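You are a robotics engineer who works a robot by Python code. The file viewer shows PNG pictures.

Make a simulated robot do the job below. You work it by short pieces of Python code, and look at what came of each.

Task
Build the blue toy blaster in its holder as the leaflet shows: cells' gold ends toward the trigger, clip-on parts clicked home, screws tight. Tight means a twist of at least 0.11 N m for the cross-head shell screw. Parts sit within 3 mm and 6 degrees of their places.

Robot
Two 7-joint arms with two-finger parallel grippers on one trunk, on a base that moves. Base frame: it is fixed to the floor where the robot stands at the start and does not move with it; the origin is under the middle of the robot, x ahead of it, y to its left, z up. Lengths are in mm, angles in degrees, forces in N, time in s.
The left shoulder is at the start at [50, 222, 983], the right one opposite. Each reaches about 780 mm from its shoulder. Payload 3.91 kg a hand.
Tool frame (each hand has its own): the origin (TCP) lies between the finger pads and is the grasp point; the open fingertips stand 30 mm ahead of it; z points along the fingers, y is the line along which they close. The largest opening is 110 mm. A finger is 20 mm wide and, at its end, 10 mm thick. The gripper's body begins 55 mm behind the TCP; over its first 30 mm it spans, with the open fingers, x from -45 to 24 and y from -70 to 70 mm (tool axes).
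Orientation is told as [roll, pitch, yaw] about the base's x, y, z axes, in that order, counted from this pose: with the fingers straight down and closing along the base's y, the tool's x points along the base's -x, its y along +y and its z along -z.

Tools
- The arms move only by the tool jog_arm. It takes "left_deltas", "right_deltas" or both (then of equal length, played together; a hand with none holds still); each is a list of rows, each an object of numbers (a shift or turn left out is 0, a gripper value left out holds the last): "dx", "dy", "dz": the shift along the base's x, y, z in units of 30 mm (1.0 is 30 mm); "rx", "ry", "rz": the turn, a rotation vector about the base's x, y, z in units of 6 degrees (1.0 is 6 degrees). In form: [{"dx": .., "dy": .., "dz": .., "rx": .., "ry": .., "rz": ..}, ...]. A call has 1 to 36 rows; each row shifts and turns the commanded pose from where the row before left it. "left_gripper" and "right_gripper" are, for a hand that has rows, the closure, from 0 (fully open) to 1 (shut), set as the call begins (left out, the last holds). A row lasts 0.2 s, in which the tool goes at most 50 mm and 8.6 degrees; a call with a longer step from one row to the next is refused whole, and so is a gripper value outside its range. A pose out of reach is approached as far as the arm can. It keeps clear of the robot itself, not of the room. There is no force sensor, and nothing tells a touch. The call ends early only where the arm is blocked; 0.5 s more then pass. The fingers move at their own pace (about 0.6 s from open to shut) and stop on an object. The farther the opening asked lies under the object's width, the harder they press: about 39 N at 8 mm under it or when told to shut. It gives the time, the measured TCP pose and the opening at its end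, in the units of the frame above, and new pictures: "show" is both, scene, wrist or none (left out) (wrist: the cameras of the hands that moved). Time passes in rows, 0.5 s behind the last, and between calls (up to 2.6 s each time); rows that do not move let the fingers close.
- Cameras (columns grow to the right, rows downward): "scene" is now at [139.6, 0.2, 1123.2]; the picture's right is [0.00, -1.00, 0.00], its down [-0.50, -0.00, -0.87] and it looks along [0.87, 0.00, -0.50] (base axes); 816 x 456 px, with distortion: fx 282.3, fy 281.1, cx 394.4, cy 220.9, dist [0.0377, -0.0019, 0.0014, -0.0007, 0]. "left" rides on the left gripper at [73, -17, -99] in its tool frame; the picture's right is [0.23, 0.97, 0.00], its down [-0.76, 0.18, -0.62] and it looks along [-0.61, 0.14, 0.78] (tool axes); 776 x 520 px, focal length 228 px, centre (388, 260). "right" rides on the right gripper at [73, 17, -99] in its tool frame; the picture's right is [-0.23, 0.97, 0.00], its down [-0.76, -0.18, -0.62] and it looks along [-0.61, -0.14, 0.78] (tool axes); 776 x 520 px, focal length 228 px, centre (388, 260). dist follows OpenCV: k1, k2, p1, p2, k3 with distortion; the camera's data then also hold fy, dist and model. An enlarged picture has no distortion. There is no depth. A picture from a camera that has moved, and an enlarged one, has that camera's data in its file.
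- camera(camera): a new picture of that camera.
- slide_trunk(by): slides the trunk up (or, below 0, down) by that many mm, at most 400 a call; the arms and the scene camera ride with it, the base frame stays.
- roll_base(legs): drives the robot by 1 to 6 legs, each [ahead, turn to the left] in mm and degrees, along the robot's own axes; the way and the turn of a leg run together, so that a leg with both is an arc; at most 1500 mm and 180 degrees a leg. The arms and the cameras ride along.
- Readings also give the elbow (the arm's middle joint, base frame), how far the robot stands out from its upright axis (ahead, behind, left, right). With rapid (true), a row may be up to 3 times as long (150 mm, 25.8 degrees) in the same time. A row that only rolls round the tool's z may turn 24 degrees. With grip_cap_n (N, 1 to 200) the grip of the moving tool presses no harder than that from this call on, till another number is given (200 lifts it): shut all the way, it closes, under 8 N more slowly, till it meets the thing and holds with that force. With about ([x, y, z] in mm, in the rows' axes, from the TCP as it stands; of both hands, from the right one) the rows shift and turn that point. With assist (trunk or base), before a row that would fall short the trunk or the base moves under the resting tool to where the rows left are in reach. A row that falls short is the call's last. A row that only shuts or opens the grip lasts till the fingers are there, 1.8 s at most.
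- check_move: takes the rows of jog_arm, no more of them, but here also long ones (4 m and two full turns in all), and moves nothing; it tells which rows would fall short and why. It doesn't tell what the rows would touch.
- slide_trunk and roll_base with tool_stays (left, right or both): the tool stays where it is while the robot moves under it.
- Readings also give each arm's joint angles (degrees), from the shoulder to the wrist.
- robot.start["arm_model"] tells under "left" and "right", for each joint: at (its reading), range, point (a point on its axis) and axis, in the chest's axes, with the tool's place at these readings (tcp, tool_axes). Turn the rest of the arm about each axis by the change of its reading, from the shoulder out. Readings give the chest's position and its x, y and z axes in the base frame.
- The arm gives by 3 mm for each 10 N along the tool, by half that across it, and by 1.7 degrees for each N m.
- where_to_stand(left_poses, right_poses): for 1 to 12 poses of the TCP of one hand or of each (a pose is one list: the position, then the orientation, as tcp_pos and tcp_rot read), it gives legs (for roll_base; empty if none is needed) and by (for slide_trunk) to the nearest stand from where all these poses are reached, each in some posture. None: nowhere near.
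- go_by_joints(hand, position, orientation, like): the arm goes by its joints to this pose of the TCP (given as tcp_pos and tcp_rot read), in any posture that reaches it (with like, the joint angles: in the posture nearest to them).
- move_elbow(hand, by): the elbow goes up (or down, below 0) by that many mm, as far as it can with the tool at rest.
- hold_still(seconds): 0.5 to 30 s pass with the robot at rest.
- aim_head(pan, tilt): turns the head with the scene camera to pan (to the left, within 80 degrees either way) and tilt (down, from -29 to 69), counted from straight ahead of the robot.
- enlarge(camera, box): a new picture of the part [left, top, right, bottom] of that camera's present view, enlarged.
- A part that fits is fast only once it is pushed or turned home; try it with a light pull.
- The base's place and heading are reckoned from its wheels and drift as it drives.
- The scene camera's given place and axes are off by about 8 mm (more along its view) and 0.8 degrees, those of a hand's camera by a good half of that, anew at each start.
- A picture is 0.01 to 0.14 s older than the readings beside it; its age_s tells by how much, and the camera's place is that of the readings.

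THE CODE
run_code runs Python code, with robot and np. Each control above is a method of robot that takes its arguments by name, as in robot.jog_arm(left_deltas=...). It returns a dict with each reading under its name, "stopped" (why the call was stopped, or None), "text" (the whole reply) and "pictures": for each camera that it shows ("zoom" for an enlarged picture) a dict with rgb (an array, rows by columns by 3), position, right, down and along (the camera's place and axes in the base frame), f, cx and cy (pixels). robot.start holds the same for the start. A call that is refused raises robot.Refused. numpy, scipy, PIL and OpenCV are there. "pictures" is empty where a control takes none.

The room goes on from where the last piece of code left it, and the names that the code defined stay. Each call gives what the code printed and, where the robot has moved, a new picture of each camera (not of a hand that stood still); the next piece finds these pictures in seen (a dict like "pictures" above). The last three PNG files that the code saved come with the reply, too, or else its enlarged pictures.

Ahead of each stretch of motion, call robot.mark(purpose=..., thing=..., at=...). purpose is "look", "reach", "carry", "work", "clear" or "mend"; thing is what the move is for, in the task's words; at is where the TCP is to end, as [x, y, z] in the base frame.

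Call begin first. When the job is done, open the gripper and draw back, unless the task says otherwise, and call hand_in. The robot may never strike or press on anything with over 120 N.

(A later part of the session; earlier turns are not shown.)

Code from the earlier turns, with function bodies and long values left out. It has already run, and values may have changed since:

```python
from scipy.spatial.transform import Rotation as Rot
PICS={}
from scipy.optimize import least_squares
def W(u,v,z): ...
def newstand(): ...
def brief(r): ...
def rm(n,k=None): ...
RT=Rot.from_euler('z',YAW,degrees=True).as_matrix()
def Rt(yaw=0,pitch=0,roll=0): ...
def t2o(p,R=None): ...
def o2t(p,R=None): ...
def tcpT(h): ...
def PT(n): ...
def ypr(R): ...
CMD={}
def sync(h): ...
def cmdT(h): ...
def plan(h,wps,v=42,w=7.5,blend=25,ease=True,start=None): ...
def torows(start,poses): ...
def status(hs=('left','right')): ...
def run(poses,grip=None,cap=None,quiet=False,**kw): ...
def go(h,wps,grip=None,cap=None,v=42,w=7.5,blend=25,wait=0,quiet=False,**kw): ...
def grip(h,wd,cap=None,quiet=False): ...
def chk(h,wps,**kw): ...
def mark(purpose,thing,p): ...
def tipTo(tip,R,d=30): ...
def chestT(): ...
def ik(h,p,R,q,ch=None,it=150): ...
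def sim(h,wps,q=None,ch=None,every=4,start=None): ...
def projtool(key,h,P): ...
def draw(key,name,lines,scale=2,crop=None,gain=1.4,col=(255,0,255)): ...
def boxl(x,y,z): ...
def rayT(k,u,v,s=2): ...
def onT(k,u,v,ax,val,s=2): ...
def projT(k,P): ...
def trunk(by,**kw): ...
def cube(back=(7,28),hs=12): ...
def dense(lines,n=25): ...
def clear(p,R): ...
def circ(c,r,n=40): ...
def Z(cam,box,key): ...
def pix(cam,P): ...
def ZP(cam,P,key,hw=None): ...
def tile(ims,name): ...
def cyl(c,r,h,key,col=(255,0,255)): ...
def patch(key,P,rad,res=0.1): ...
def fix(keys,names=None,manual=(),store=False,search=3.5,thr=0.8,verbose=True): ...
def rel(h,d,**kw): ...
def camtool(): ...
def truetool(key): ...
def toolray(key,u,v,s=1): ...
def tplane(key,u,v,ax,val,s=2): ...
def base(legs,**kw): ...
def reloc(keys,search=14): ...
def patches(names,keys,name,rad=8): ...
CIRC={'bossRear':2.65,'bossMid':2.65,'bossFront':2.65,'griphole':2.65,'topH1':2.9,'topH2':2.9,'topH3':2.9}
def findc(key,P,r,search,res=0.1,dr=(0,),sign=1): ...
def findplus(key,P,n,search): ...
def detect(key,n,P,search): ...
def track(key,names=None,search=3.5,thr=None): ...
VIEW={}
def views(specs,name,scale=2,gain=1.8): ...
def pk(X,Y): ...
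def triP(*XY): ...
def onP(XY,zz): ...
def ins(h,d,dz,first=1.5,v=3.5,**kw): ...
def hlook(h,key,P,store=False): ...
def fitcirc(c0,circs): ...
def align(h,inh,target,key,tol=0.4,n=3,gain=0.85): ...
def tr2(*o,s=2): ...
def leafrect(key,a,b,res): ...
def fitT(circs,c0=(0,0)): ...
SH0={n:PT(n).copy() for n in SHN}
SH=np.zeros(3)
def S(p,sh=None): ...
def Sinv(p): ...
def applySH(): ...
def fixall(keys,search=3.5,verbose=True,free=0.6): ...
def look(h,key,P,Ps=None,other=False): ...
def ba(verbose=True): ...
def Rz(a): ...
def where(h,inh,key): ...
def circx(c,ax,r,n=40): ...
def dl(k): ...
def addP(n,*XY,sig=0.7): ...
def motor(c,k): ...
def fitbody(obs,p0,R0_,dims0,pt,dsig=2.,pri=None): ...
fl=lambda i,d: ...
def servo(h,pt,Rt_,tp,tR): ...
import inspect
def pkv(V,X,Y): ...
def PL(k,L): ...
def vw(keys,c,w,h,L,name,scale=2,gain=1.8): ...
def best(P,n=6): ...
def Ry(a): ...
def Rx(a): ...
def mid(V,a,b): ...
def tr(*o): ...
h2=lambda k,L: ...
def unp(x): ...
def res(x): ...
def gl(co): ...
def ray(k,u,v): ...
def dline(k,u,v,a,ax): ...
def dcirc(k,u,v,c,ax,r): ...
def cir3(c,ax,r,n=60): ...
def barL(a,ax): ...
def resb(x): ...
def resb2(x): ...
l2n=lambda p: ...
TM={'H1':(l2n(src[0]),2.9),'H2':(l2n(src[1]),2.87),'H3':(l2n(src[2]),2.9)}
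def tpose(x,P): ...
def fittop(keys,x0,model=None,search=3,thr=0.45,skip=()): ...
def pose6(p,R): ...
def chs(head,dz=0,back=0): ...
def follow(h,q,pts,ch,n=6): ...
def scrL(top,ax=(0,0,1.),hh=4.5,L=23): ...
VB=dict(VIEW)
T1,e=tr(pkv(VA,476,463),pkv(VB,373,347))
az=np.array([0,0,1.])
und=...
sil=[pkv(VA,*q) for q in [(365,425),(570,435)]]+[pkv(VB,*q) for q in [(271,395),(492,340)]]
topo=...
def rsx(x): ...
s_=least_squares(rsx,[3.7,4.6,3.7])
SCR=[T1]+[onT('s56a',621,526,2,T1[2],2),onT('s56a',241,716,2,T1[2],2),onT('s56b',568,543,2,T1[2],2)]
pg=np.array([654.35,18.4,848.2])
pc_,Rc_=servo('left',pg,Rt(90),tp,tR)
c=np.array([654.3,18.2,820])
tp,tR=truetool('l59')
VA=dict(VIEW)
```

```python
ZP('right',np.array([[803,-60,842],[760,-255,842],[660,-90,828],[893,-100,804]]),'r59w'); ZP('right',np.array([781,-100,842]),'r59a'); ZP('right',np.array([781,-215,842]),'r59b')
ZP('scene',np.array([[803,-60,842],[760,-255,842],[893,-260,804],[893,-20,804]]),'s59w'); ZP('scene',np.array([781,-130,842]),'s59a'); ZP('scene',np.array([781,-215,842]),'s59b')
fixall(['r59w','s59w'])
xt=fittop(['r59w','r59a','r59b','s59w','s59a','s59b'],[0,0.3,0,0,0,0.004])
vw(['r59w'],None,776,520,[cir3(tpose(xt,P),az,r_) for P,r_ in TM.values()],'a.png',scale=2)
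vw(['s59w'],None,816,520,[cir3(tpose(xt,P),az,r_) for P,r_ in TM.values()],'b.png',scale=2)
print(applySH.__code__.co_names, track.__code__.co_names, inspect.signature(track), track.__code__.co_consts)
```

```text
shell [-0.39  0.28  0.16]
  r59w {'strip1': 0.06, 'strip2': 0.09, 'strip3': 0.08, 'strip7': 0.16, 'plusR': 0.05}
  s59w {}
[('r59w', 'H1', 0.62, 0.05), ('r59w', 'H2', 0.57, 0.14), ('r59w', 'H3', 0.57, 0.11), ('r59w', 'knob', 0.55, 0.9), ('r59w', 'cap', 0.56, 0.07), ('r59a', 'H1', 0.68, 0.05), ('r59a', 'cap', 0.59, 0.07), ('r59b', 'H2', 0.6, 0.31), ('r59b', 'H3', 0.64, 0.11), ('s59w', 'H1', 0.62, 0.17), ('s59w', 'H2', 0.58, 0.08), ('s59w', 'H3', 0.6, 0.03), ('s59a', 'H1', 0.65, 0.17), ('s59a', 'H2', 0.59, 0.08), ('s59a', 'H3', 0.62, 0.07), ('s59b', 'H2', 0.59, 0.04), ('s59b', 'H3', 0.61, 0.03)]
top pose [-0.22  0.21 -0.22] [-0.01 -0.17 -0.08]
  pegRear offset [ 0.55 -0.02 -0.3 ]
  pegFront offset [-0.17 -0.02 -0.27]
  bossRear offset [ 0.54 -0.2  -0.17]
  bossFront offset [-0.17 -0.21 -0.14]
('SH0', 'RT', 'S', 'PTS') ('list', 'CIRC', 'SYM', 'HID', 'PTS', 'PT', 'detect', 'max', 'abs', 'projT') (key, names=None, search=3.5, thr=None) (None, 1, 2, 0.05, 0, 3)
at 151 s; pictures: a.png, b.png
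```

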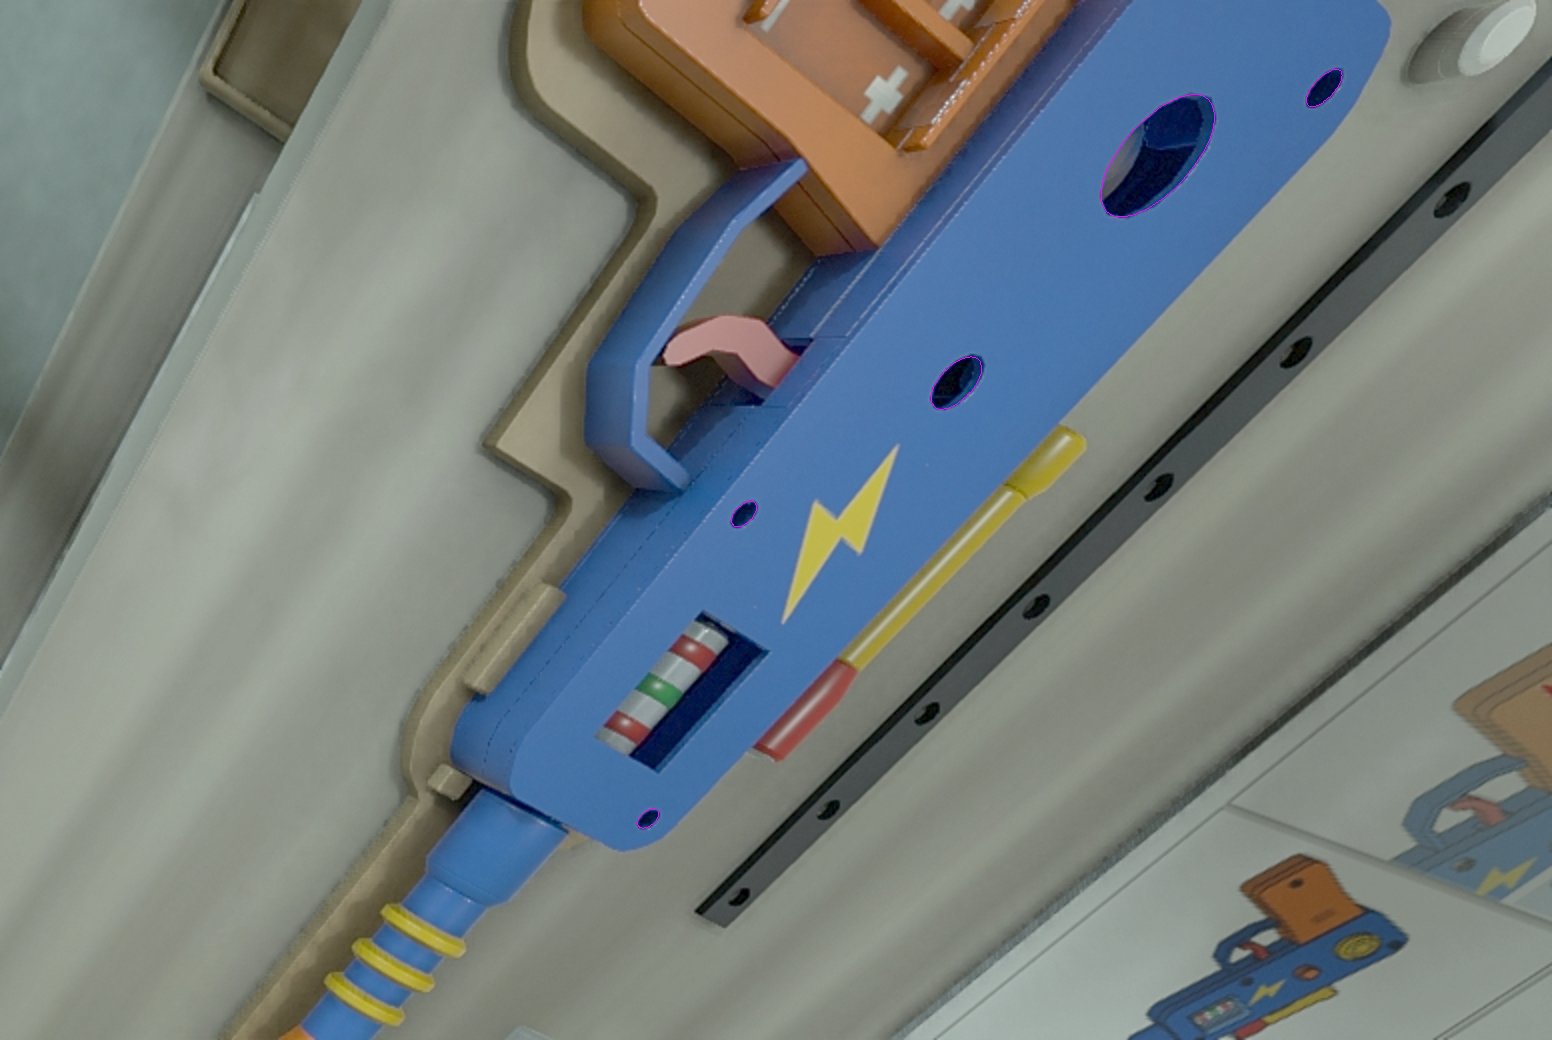

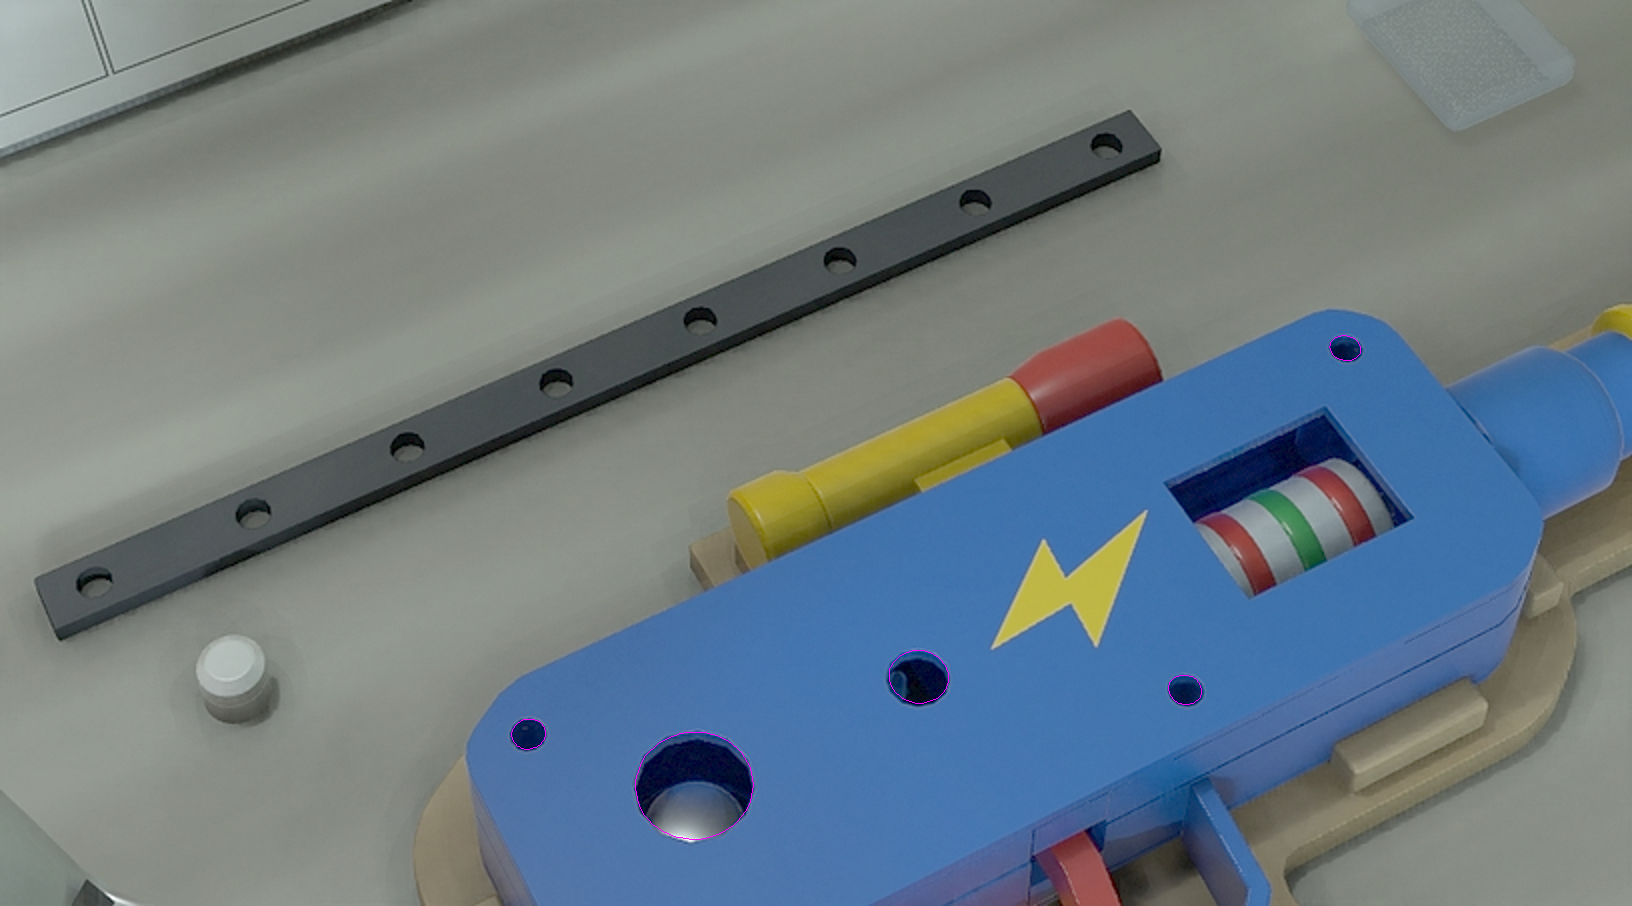

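```python
for n_,m_ in [('tH1','H1'),('tH2','H2'),('tH3','H3'),('tCap','cap')]:
    SH0[n_]=np.r_[TM[m_][0][:2],842.4]; CIRC[n_]=float(TM[m_][1])
SH[:]=[-0.25,0.22,0.02]; applySH()
print(PT('tH2'))
p0,R0c=cmdT('left')
H=PT('tH2'); YAW=224
hov=np.array([H[0]-0.8,H[1]-1.0,842.4+48.3+5])
mark('carry','screw',hov)
wps=[(p0+[0,0,24],R0c),(p0+[22,-35,58],Rt(110)),(hov+[-8,15,14],Rt(YAW-12)),(hov,Rt(YAW))]
ps0=plan('left',[(p0+[0,0,16],R0c)],v=9,blend=0,ease=False)
print(chk('left',wps)['text']); sim('left',wps)
ps=plan('left',wps,v=36,w=8.4,blend=10); print(len(ps),[np.round(o2t(*q_)[0]-p0,1) for q_ in ps[:4]])
```

```text
[ 757.62 -178.24  842.4 ]
every row is in reach
every row is in reach
0 [654.  14. 867.] [  68.   33. -113.  134. -127.   80.   58.] e0.0 elb [ 885.  177. 1119.]
4 [681. -32. 906.] [  70.   32. -101.  129. -116.   85.   79.] e0.0 elb [ 887.  168. 1130.]
8 [703. -73. 907.] [  68.   29.  -94.  120. -114.   87.  100.] e0.0 elb [ 881.  152. 1121.]
12 [ 724. -115.  908.] [  67.   24.  -89.  109. -113.   89.  122.] e0.0 elb [ 872.  132. 1112.]
16 [ 745. -156.  909.] [  66.   19.  -85.   98. -113.   90.  144.] e0.0 elb [ 860.  108. 1105.]
19 [ 757. -179.  896.] [  64.   15.  -83.   90. -115.   90.  156.] e0.0 elb [ 849.   94. 1096.]
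18 [array([ 0.3, -0.5, 20.4]), array([  8.3, -13.2,  36.8]), array([ 17.3, -27.5,  50.7]), array([ 24.8, -40.6,  58.2])]
at 151 s; pictures: scene
```

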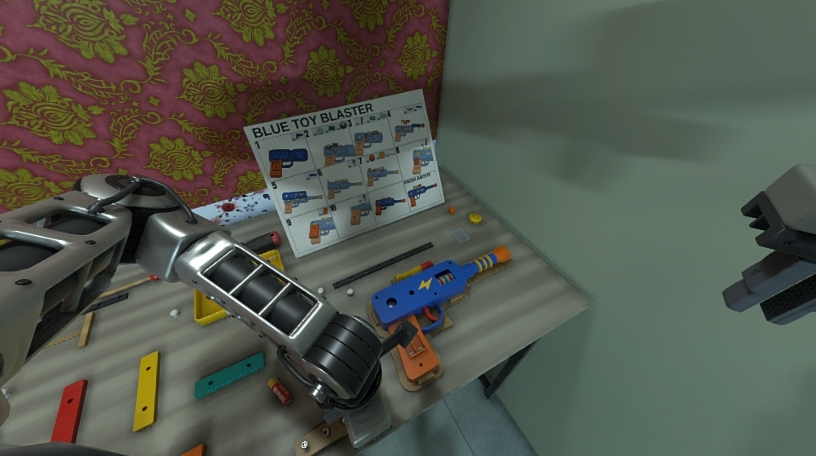

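```python
pre=[t2o(p0+[0,0,z_],R0c) for z_ in (4,9,15)]
ps2=[t2o(p0+[0,0,24],R0c)]+ps[1:]
r=run({'left':pre+ps2+[ps[-1]]})
c=np.array([757.6,-178.2,850])
tp,tR=look('left','l60',c,c,True)
H=PT('tH2'); LH=[cir3(H,az,2.9)]
top=tp+tR@[-0.7,0.1,24]
vw(['l60'],c,400,300,LH+scrL(top,hh=4,L=24),'a.png',scale=3);VA=dict(VIEW)
vw(['l60o','l60s'],c,200,200,LH+scrL(top,hh=4,L=24),'b.png',scale=4);VB=dict(VIEW)
```

```text
left t 155.9 tcp [ 757.6 -176.3  895.6] ypr [-136.3    0.1    0.1] err [ 0.8  2.9 -0.1] [ 0.1 -0.1 -0.3] w 8.2 
   q [64.4, 15.8, -83.7, 90.0, -114.5, 89.1, 156.1] elb [ 850.   95. 1100.] chest z 1222.8
shell [-0.53  0.12 -0.02]
  l60w {'griphole': 0.21, 'tH2': 0.26, 'tH3': 0.08, 'minusL': 0.27, 'minusR': 0.18}
  l60sw {'griphole': 0.09, 'ohole': 0.23, 'ohole2': 0.11, 'tH1': 0.17, 'tCap': 0.2, 'plusL': 0.09, 'plusR': 0.16}
  l60ow {'strip1': 0.09, 'strip2': 0.06, 'tH1': 0.1, 'tH2': 0.02, 'tH3': 0.05, 'tCap': 0.1, 'plusR': 0.13}
true tool [ 758.71 -175.5   896.12] [-136.41    0.01    0.23]
at 156 s; pictures: scene, left, a.png, b.png
```

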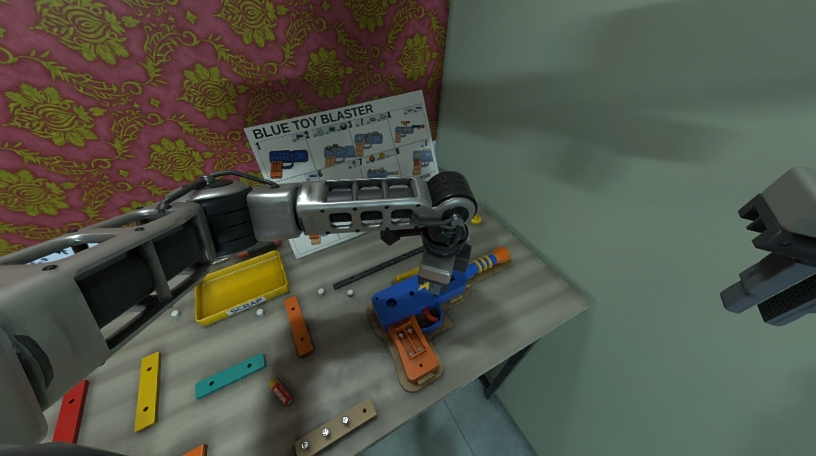

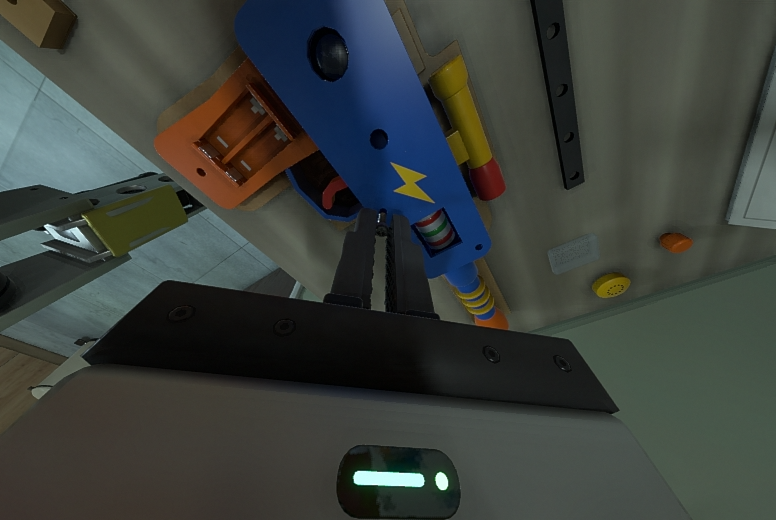

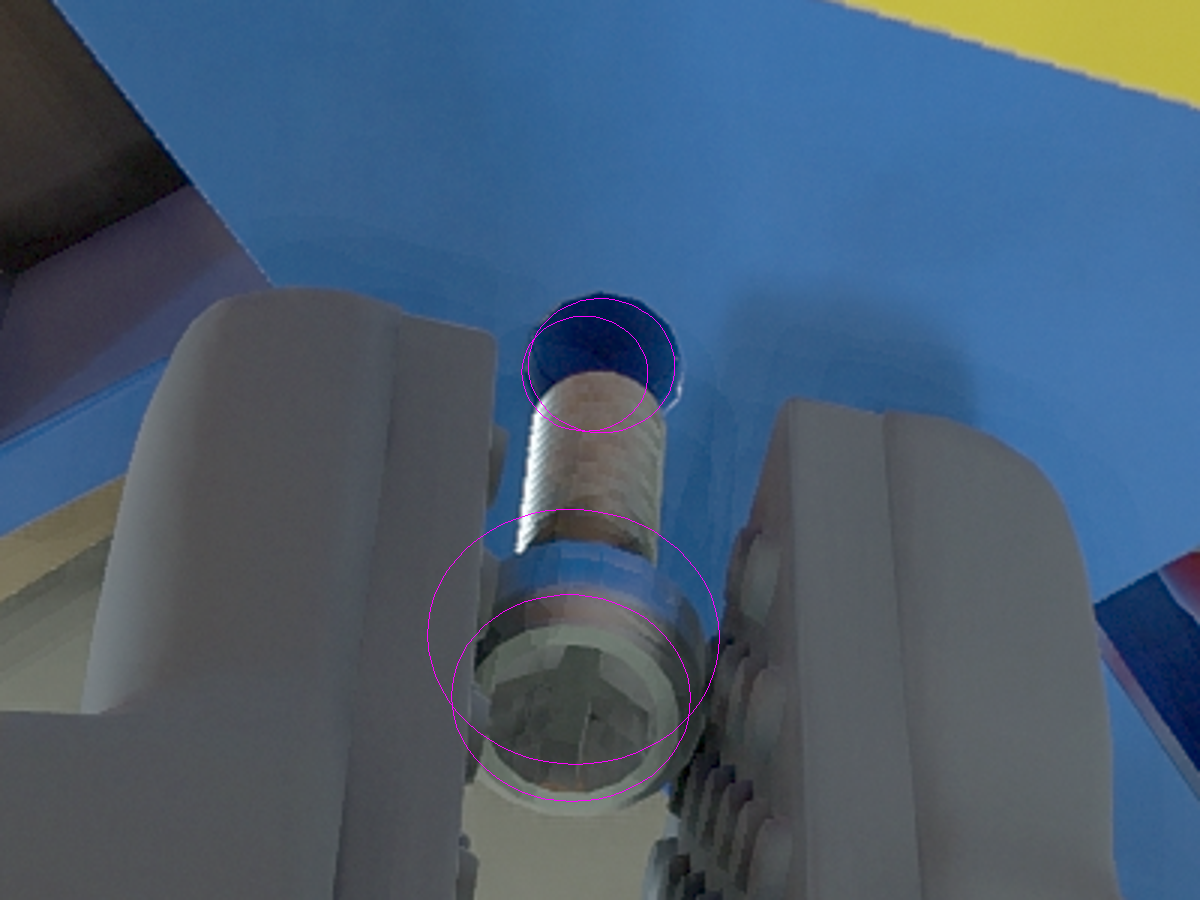

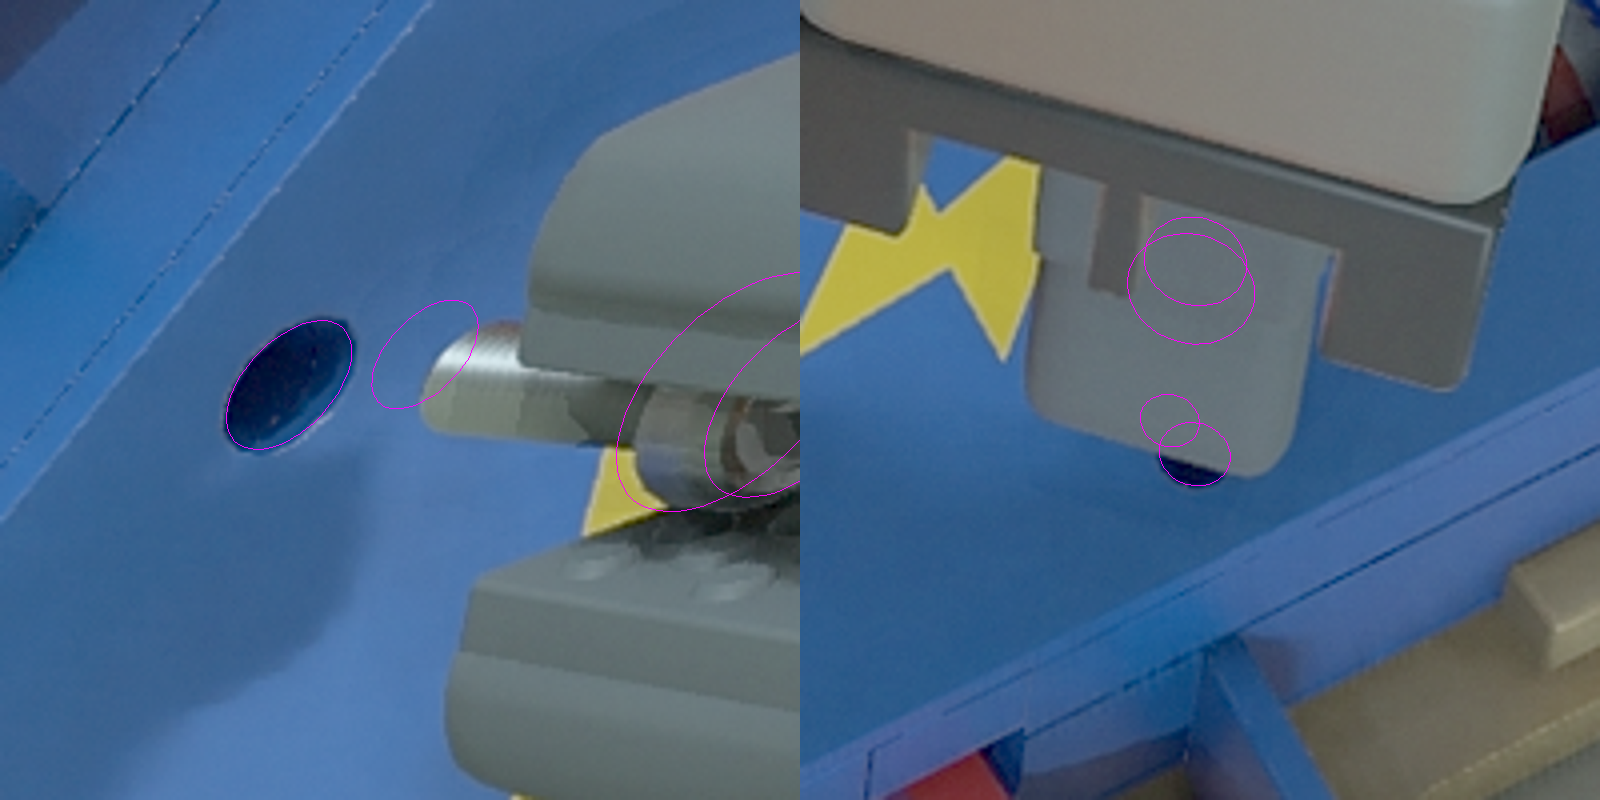

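```python
def fitscrew(top0,sil=(),tip=(),und=(),cen=(),hsil=(),L0=22,sigL=3,tilt0=(0,0),sigt=0.1):
    def rs(x):
        top=x[:3]; ax=np.array([x[3],x[4],1]); ax/=np.linalg.norm(ax)
        o=[dline(*p,top,ax)-x[6] for p in sil]+[dcirc(*p,top-ax*x[5],ax,x[6]-0.15) for p in tip]+[dcirc(*p,top-ax*4.0,ax,4.45) for p in und]+[dline(*p,top,ax)-4.5 for p in hsil]
        for k,u,v in cen:
            z=PICS[k]; mm=np.linalg.norm(RT@top-z['p'])/z['f']; o+=list((projT(k,top)-[u,v])*mm)
        return np.r_[np.array(o)/0.12,(x[5]-L0)/sigL,(x[6]-2.48)/0.05,(x[3:5]-tilt0)/sigt,(x[:3]-top0)/3]
    s_=least_squares(rs,np.r_[top0,tilt0,L0,2.48],loss='soft_l1',x_scale=[1,1,1,.03,.03,1,.1]); x=s_.x; ax=np.array([x[3],x[4],1]); ax/=np.linalg.norm(ax)
    print('top',x[:3],'tilt',np.degrees(x[3:5]),'L',x[5].round(2),'r',x[6].round(2),'tip',x[:3]-ax*x[5],'res',np.round(s_.fun[:-7],1)); return x[:3],ax,x[5]
A_=lambda *L:[pkv(VA,*q) for q in L]; B_=lambda *L:[pkv(VB,*q) for q in L]
top,ax,Ls=fitscrew(top,sil=A_((531,420),(517,545),(666,430),(656,560))+B_((445,433),(630,448),(505,323)),tip=A_((550,385),(600,371),(650,392))+B_((422,400),(440,352),(475,329)),
   und=A_((520,556),(575,542),(640,556))+B_((636,450),(645,400),(655,497)),cen=A_((570,718)))
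print('hole',H,'in tool: top',tR.T@(top-tp),'axis',tR.T@ax)
print(findc('l60',H,2.9,1.5),findc('l60o',H,2.9,1.5))
vw(['l60'],c,400,300,LH+scrL(top,ax,hh=4,L=Ls),'a.png',scale=3)
vw(['l60o'],c,200,200,LH+scrL(top,ax,hh=4,L=Ls),'b.png',scale=4)
```

```text
top [ 758.07 -176.15  872.79] tilt [-1.36  1.01] L 21.17 r 2.47 tip [ 758.58 -176.52  851.63] res [ 0.5 -0.1  0.4  0.3 -0.  -1.2 -1.1  0.7  0.9  0.4  0.9  1.1  0.2  1.4  0.2  0.6  0.5  1.5  0.4 -0.2  0. ]
hole [ 757.33 -178.33  842.4 ] in tool: top [-0.98  0.1  23.32] axis [-0.   -0.03 -1.  ]
(0.38783392310142517, np.float64(0.2), np.float64(0.1), 2.9) (0.6126474142074585, np.float64(0.0), np.float64(0.0), 2.9)
at 156 s; pictures: a.png, b.png
```

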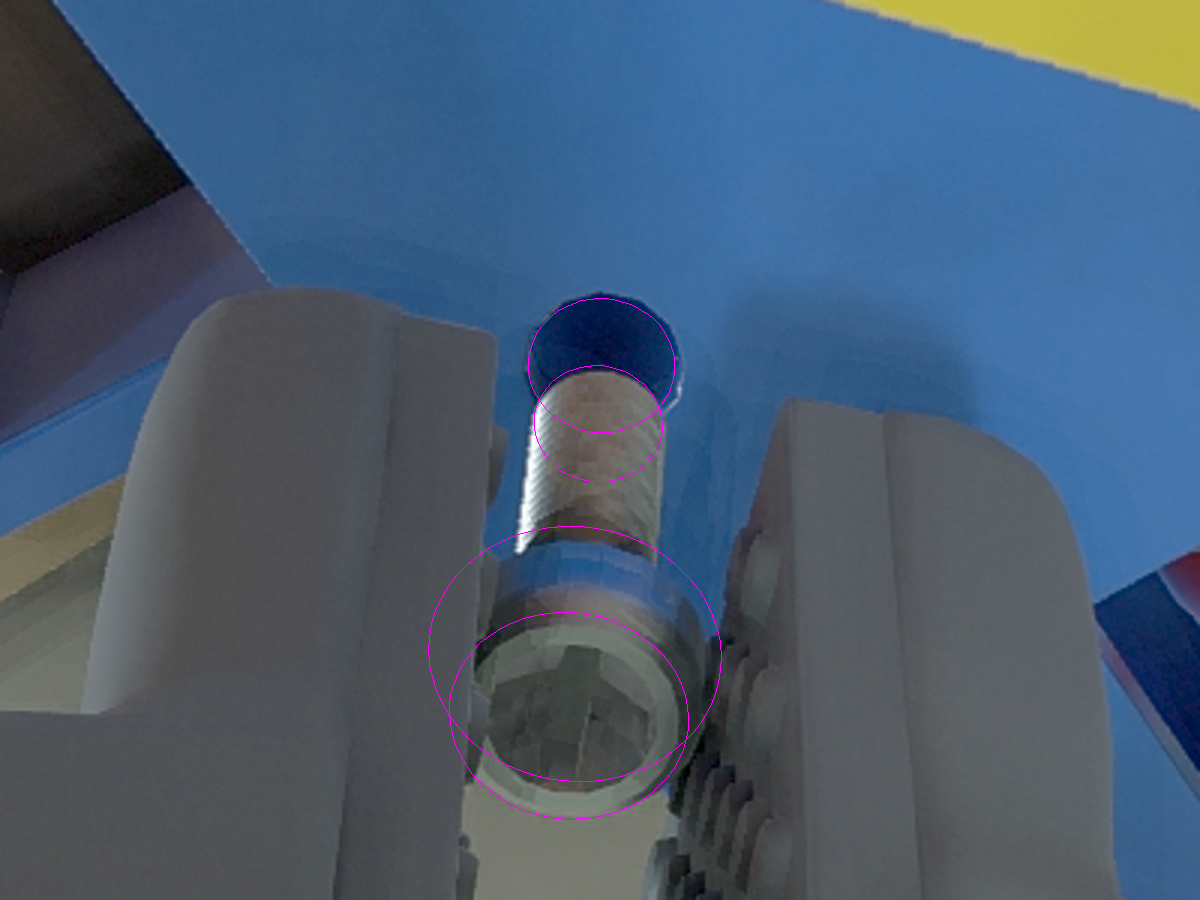

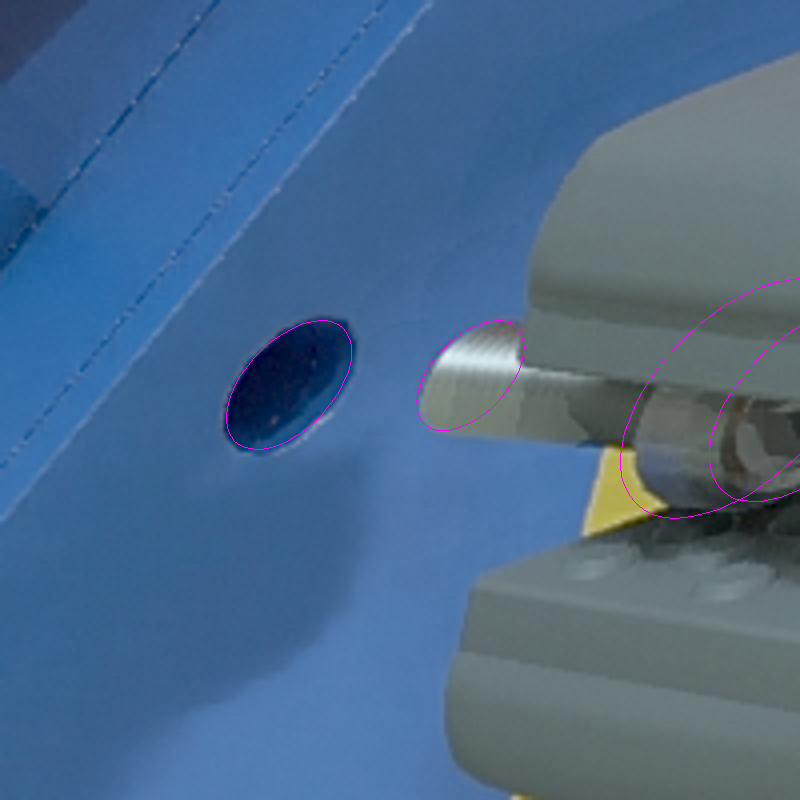

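```python
topin=tR.T@(top-tp); axin=tR.T@ax; tipin=topin-axin*Ls
tip=tp+tR@tipin; d=H-tip
r=ins('left',[d[0],d[1]+0.2],-7.0,first=3,v=3.5)
c=np.array([757.6,-178.2,846])
tp,tR=look('left','l61',c,c,True)
H=PT('tH2'); LH=[cir3(H,az,2.9)]
def scrL(top,ax=(0,0,1.),hh=4,L=21.2):
    top=np.asarray(top,float); ax=np.asarray(ax,float)
    return [cir3(top,ax,3.67),cir3(top-ax*hh,ax,4.47),cir3(top-ax*L,ax,2.35)]
Lx=LH+scrL(tp+tR@topin,tR@axin)
print('tip',tp+tR@tipin,'hole',H)
views([('l61',c,270,270,PL('l61',Lx)),('l61o',c,270,270,PL('l61o',Lx))],'a.png',3);VA=dict(VIEW)
```

```text
left t 157.0 tcp [ 756.1 -178.4  887.9] ypr [-136.4    0.1    0.1] err [ 0.5  2.5 -0.8] [ 0.1 -0.1 -0.4] w 8.2 
   q [63.8, 15.2, -84.1, 88.9, -115.1, 88.3, 155.8] elb [ 847.   94. 1095.] chest z 1222.8
shell [-0.41  0.04 -0.05]
  l61w {'griphole': 0.18, 'strip1': 0.1, 'tH3': 0.2, 'minusR': 0.23}
  l61sw {'griphole': 0.02, 'ohole': 0.19, 'ohole2': 0.19, 'tH1': 0.1, 'tCap': 0.15, 'plusL': 0.08, 'plusR': 0.15}
  l61ow {'strip1': 0.07, 'strip2': 0.09, 'tH1': 0.13, 'tH3': 0.1, 'tCap': 0.12, 'plusR': 0.22}
true tool [ 757.03 -177.83  888.86] [-136.42    0.04    0.23]
tip [ 756.92 -178.85  844.37] hole [ 757.43 -178.4   842.4 ]
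at 157 s; pictures: scene, left, a.png
```

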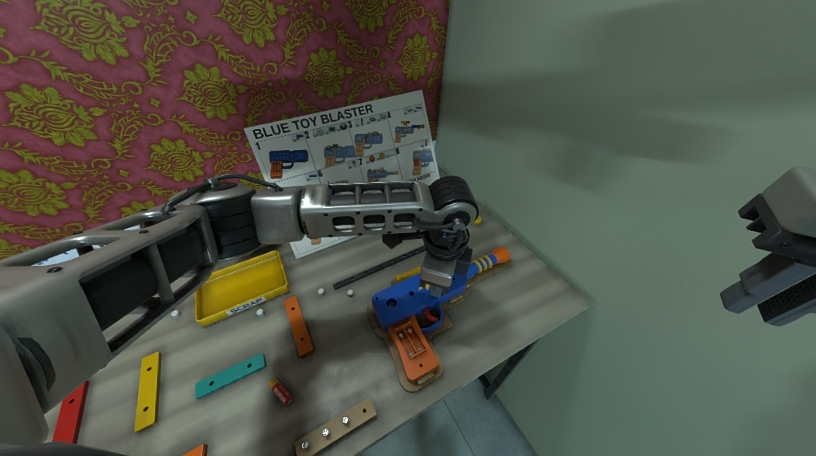

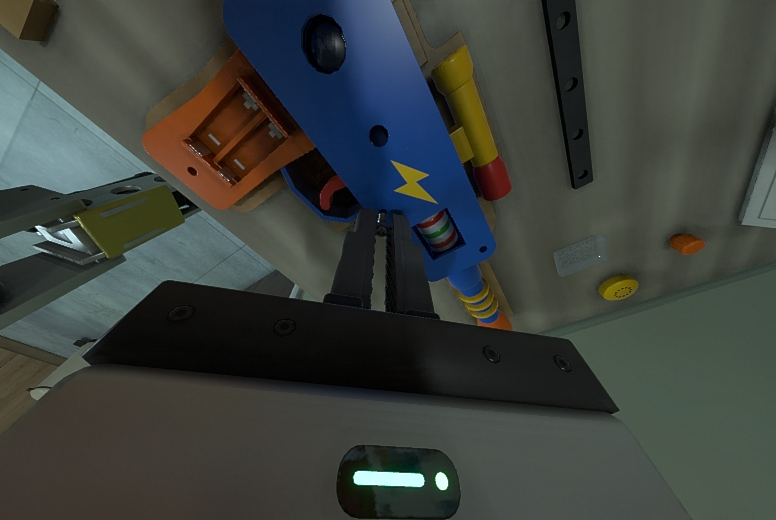

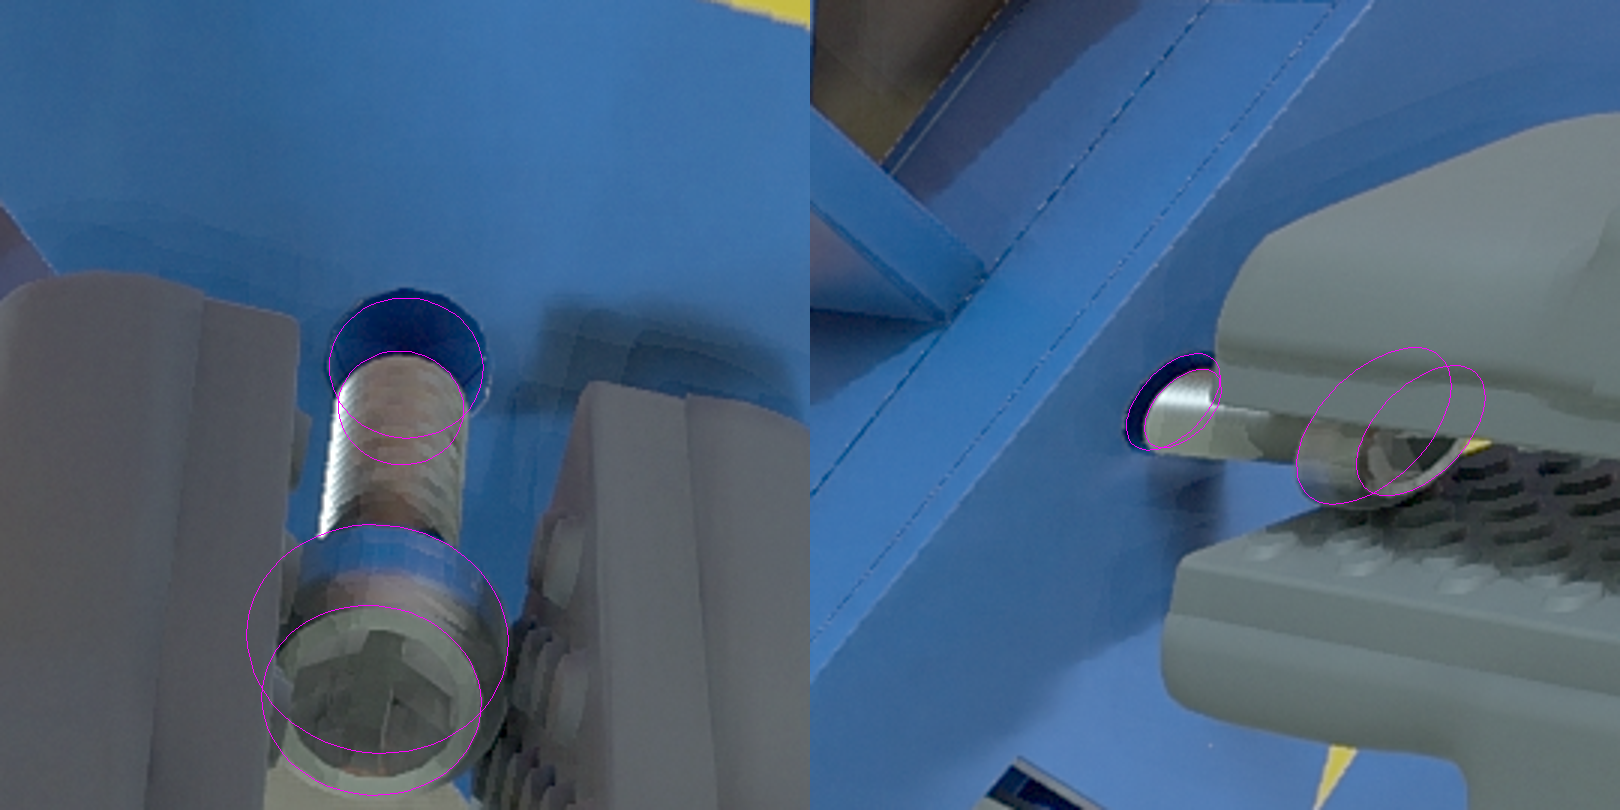

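```python
r=ins('left',[0.55,0.55],-5.2,first=1.0,v=2.2)
def scheck(key,Hn,show=True):
    c=PT(Hn)+[0,0,4]
    tp,tR=look('left',key,c,c,True); H=PT(Hn)
    Lx=[cir3(H,az,2.9)]+scrL(tp+tR@topin,tR@axin)
    print('tip',tp+tR@tipin,'top',tp+tR@topin,'hole',H)
    views([(key,c,270,270,PL(key,Lx)),(key+'o',c,270,270,PL(key+'o',Lx))],'a.png',3)
    return tp,tR
tp,tR=scheck('l62','tH2');VA=dict(VIEW)
```

```text
left t 158.1 tcp [ 757.8 -177.9  883.9] ypr [-136.4    0.1    0.1] err [1.7 2.4 0.4] [ 0.1 -0.1 -0.4] w 8.2 
   q [63.5, 15.0, -84.4, 88.2, -115.4, 87.8, 155.4] elb [ 850.   96. 1091.] chest z 1222.8
shell [-0.37  0.08  0.02]
  l62w {'griphole': 0.33, 'strip1': 0.02, 'tH3': 0.13, 'minusL': 0.26, 'minusR': 0.14}
  l62sw {'griphole': 0.14, 'ohole': 0.18, 'ohole2': 0.08, 'tH1': 0.12, 'tCap': 0.23, 'plusL': 0.05, 'plusR': 0.14}
  l62ow {'strip1': 0.09, 'strip2': 0.11, 'tH1': 0.09, 'tH3': 0.06, 'tCap': 0.16, 'plusR': 0.18}
true tool [ 758.05 -178.22  884.23] [-136.4    -0.03    0.22]
tip [ 757.89 -179.25  839.75] top [ 757.41 -178.87  860.91] hole [ 757.51 -178.37  842.4 ]
at 158 s; pictures: scene, left, a.png
```

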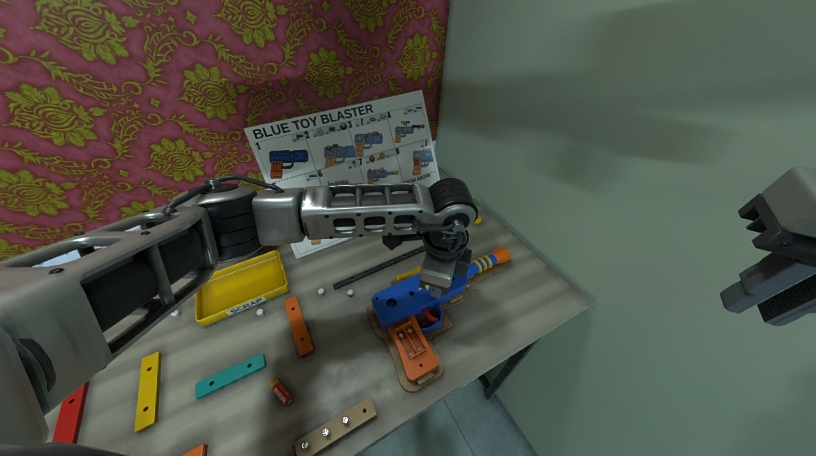

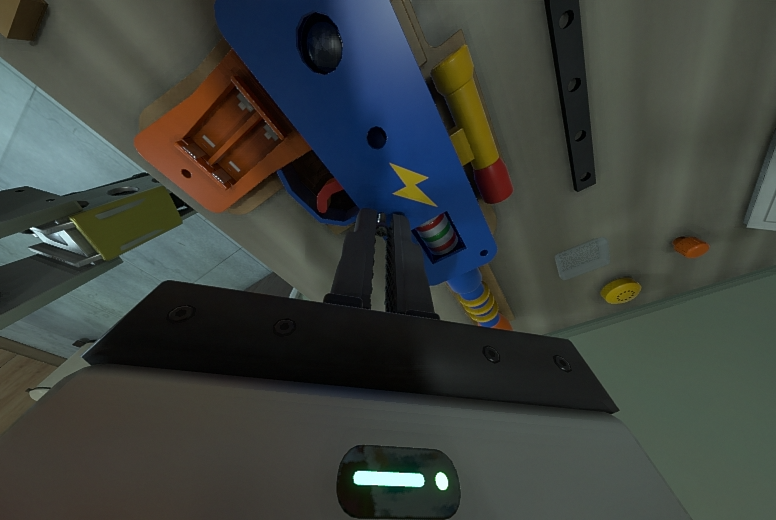

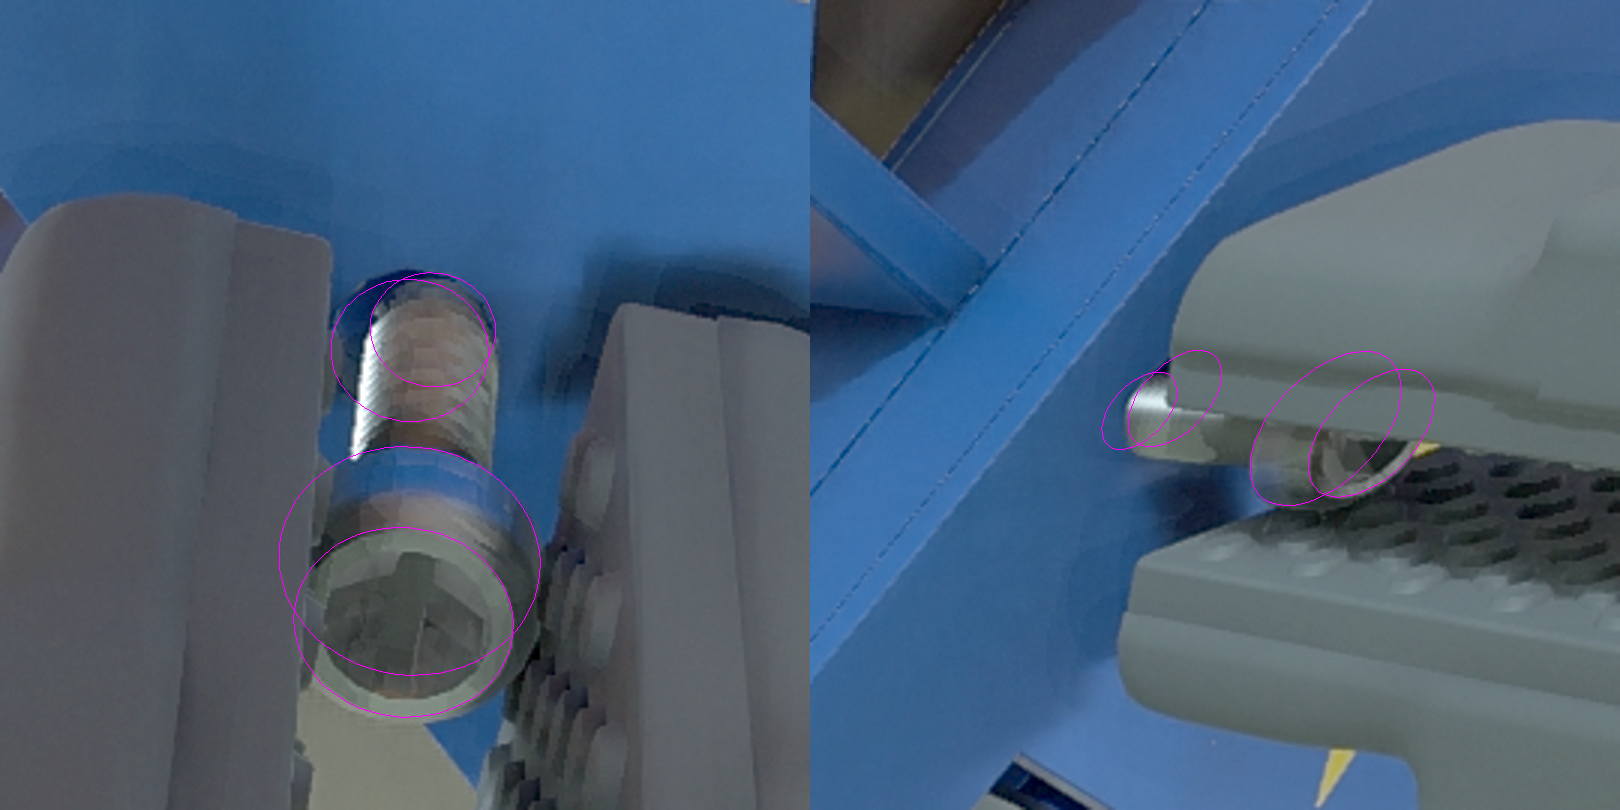

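```python
r=ins('left',[-0.2,0.7],-12.6,first=2.0,v=3.5)
tp,tR=scheck('l63','tH2');VA=dict(VIEW)
print(r["left joints allow a turn about the tool's z of"])
```

```text
left t 159.4 tcp [ 756.2 -178.1  872.6] ypr [-136.4    0.1    0.1] err [0.3 1.5 1.7] [ 0.1 -0.1 -0.4] w 8.2 
   q [62.4, 15.0, -85.0, 87.3, -116.4, 86.5, 155.0] elb [ 846.   96. 1088.] chest z 1222.9
shell [-0.63  0.98  0.1 ]
  l63w {'griphole': 0.33, 'strip1': 0.06, 'tH3': 0.1, 'minusL': 0.17, 'minusR': 0.18}
  l63sw {'griphole': 0.11, 'ohole': 0.2, 'ohole2': 0.1, 'tH1': 0.13, 'tCap': 0.08, 'plusL': 0.1, 'plusR': 0.11}
  l63ow {'strip1': 0.15, 'strip2': 0.07, 'tH1': 0.06, 'tH3': 0.2, 'tCap': 0.08, 'plusR': 0.12}
true tool [ 757.97 -176.81  872.98] [-136.4    -0.08    0.21]
tip [ 757.77 -177.86  828.49] top [ 757.3  -177.48  849.65] hole [ 757.29 -177.49  842.4 ]
[330.0, -40.0]
at 159 s; pictures: scene, left, a.png
```

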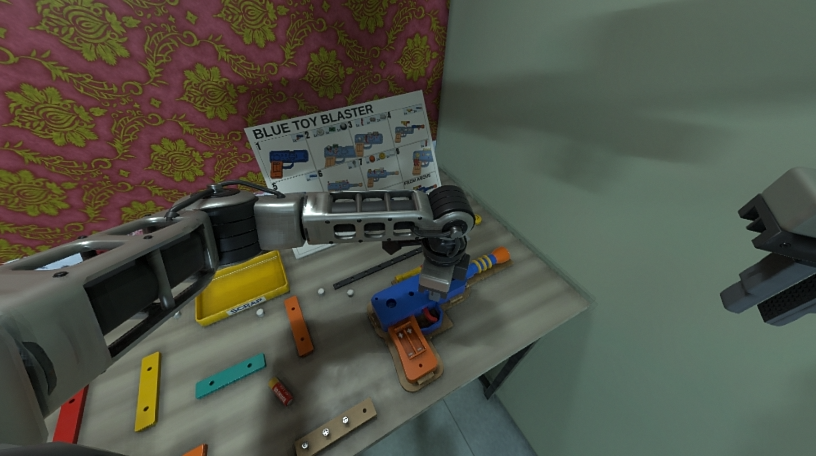

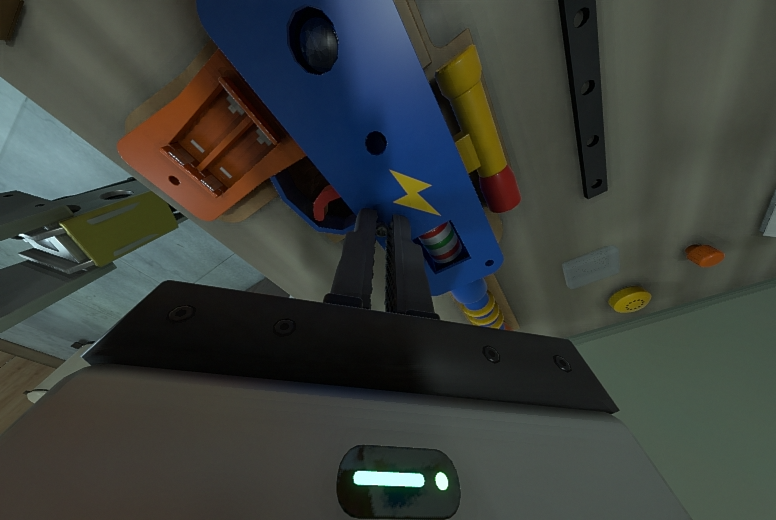

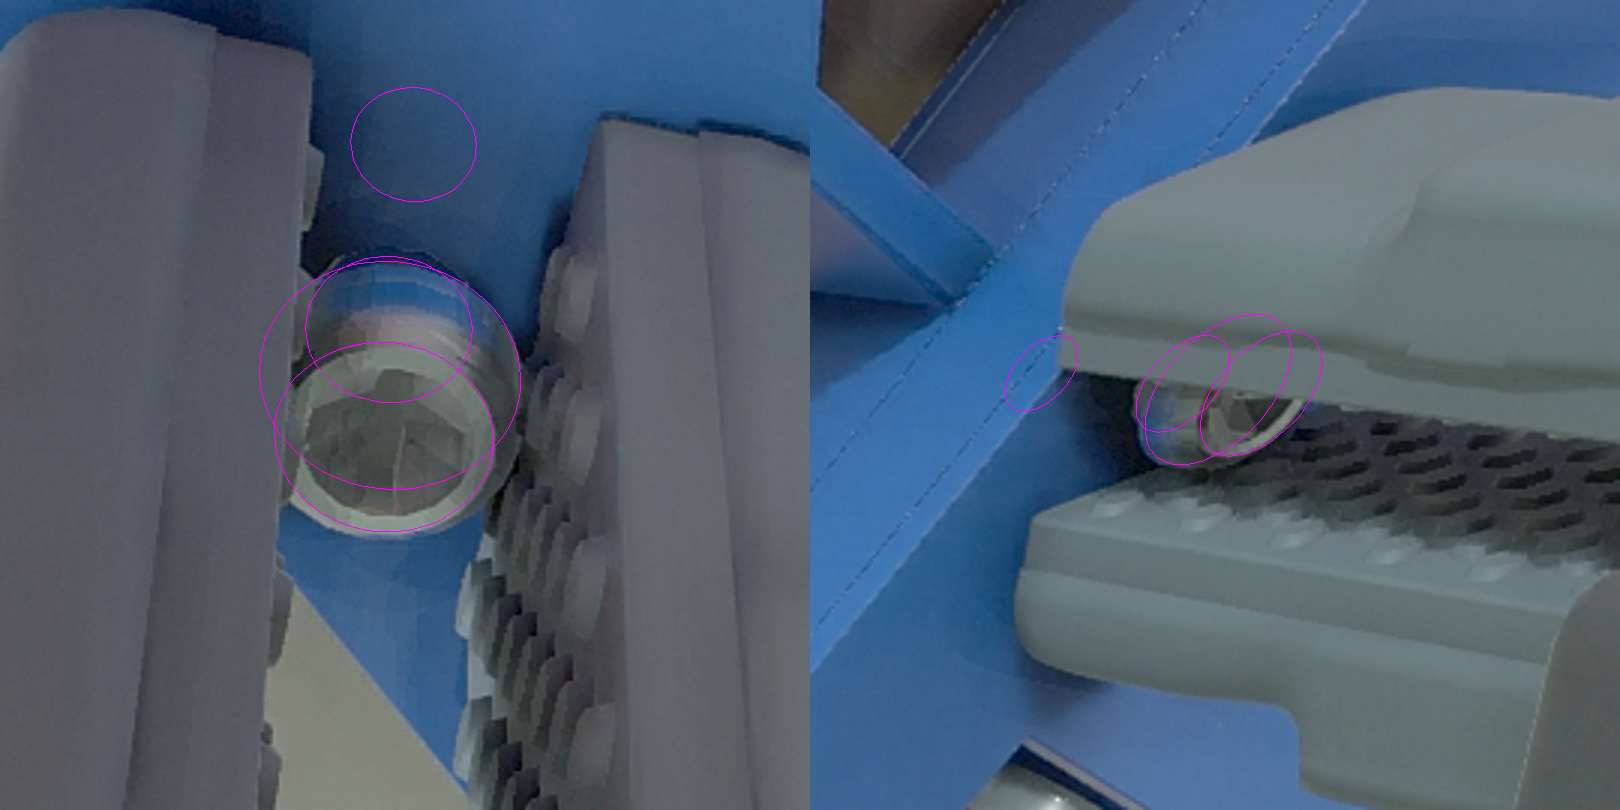

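```python
def rollposes(h,deg,step=23.8):
    p,R=CMD[h]; n=max(1,int(np.ceil(abs(deg)/step)))
    return [(p,R@Rot.from_euler('z',deg*(i+1)/n,degrees=True).as_matrix()) for i in range(n)]
print(type(CMD['left'][1]))
mark('work','screw',cmdT('left')[0])
r=run({'left':rollposes('left',320)})
print(r['stopped'],r["left joints allow a turn about the tool's z of"])
tp,tR=scheck('l64','tH2');VA=dict(VIEW)
```

```text
<class 'numpy.ndarray'>
left t 162.6 tcp [ 756.4 -178.4  872.1] ypr [-96.1  -0.    0. ] err [0.4 1.2 1.2] [ 0.   0.  -0.1] w 8.2 
   q [80.8, 12.7, -109.2, 87.3, -98.6, 68.6, -159.0] elb [ 862.   68. 1171.] chest z 1222.8
None [10.0, -360.0]
shell [-0.12 -0.01 -0.58]
  l64w {'strip1': 0.13, 'strip2': 0.14, 'strip3': 0.29, 'plusR': 0.05}
  l64sw {'griphole': 0.16, 'ohole': 0.42, 'ohole2': 0.14, 'tH1': 0.29, 'tCap': 0.35, 'plusL': 0.12, 'plusR': 0.11}
  l64ow {'strip1': 0.05, 'strip2': 0.08, 'strip7': 0.11, 'tH1': 0.13, 'tH3': 0.03, 'tCap': 0.11, 'plusR': 0.2}
true tool [ 757.6  -177.    872.67] [-96.11  -0.08   0.08]
tip [ 758.21 -177.95  828.19] top [ 757.57 -177.95  849.35] hole [ 757.46 -178.34  842.4 ]
at 163 s; pictures: scene, left, a.png
```

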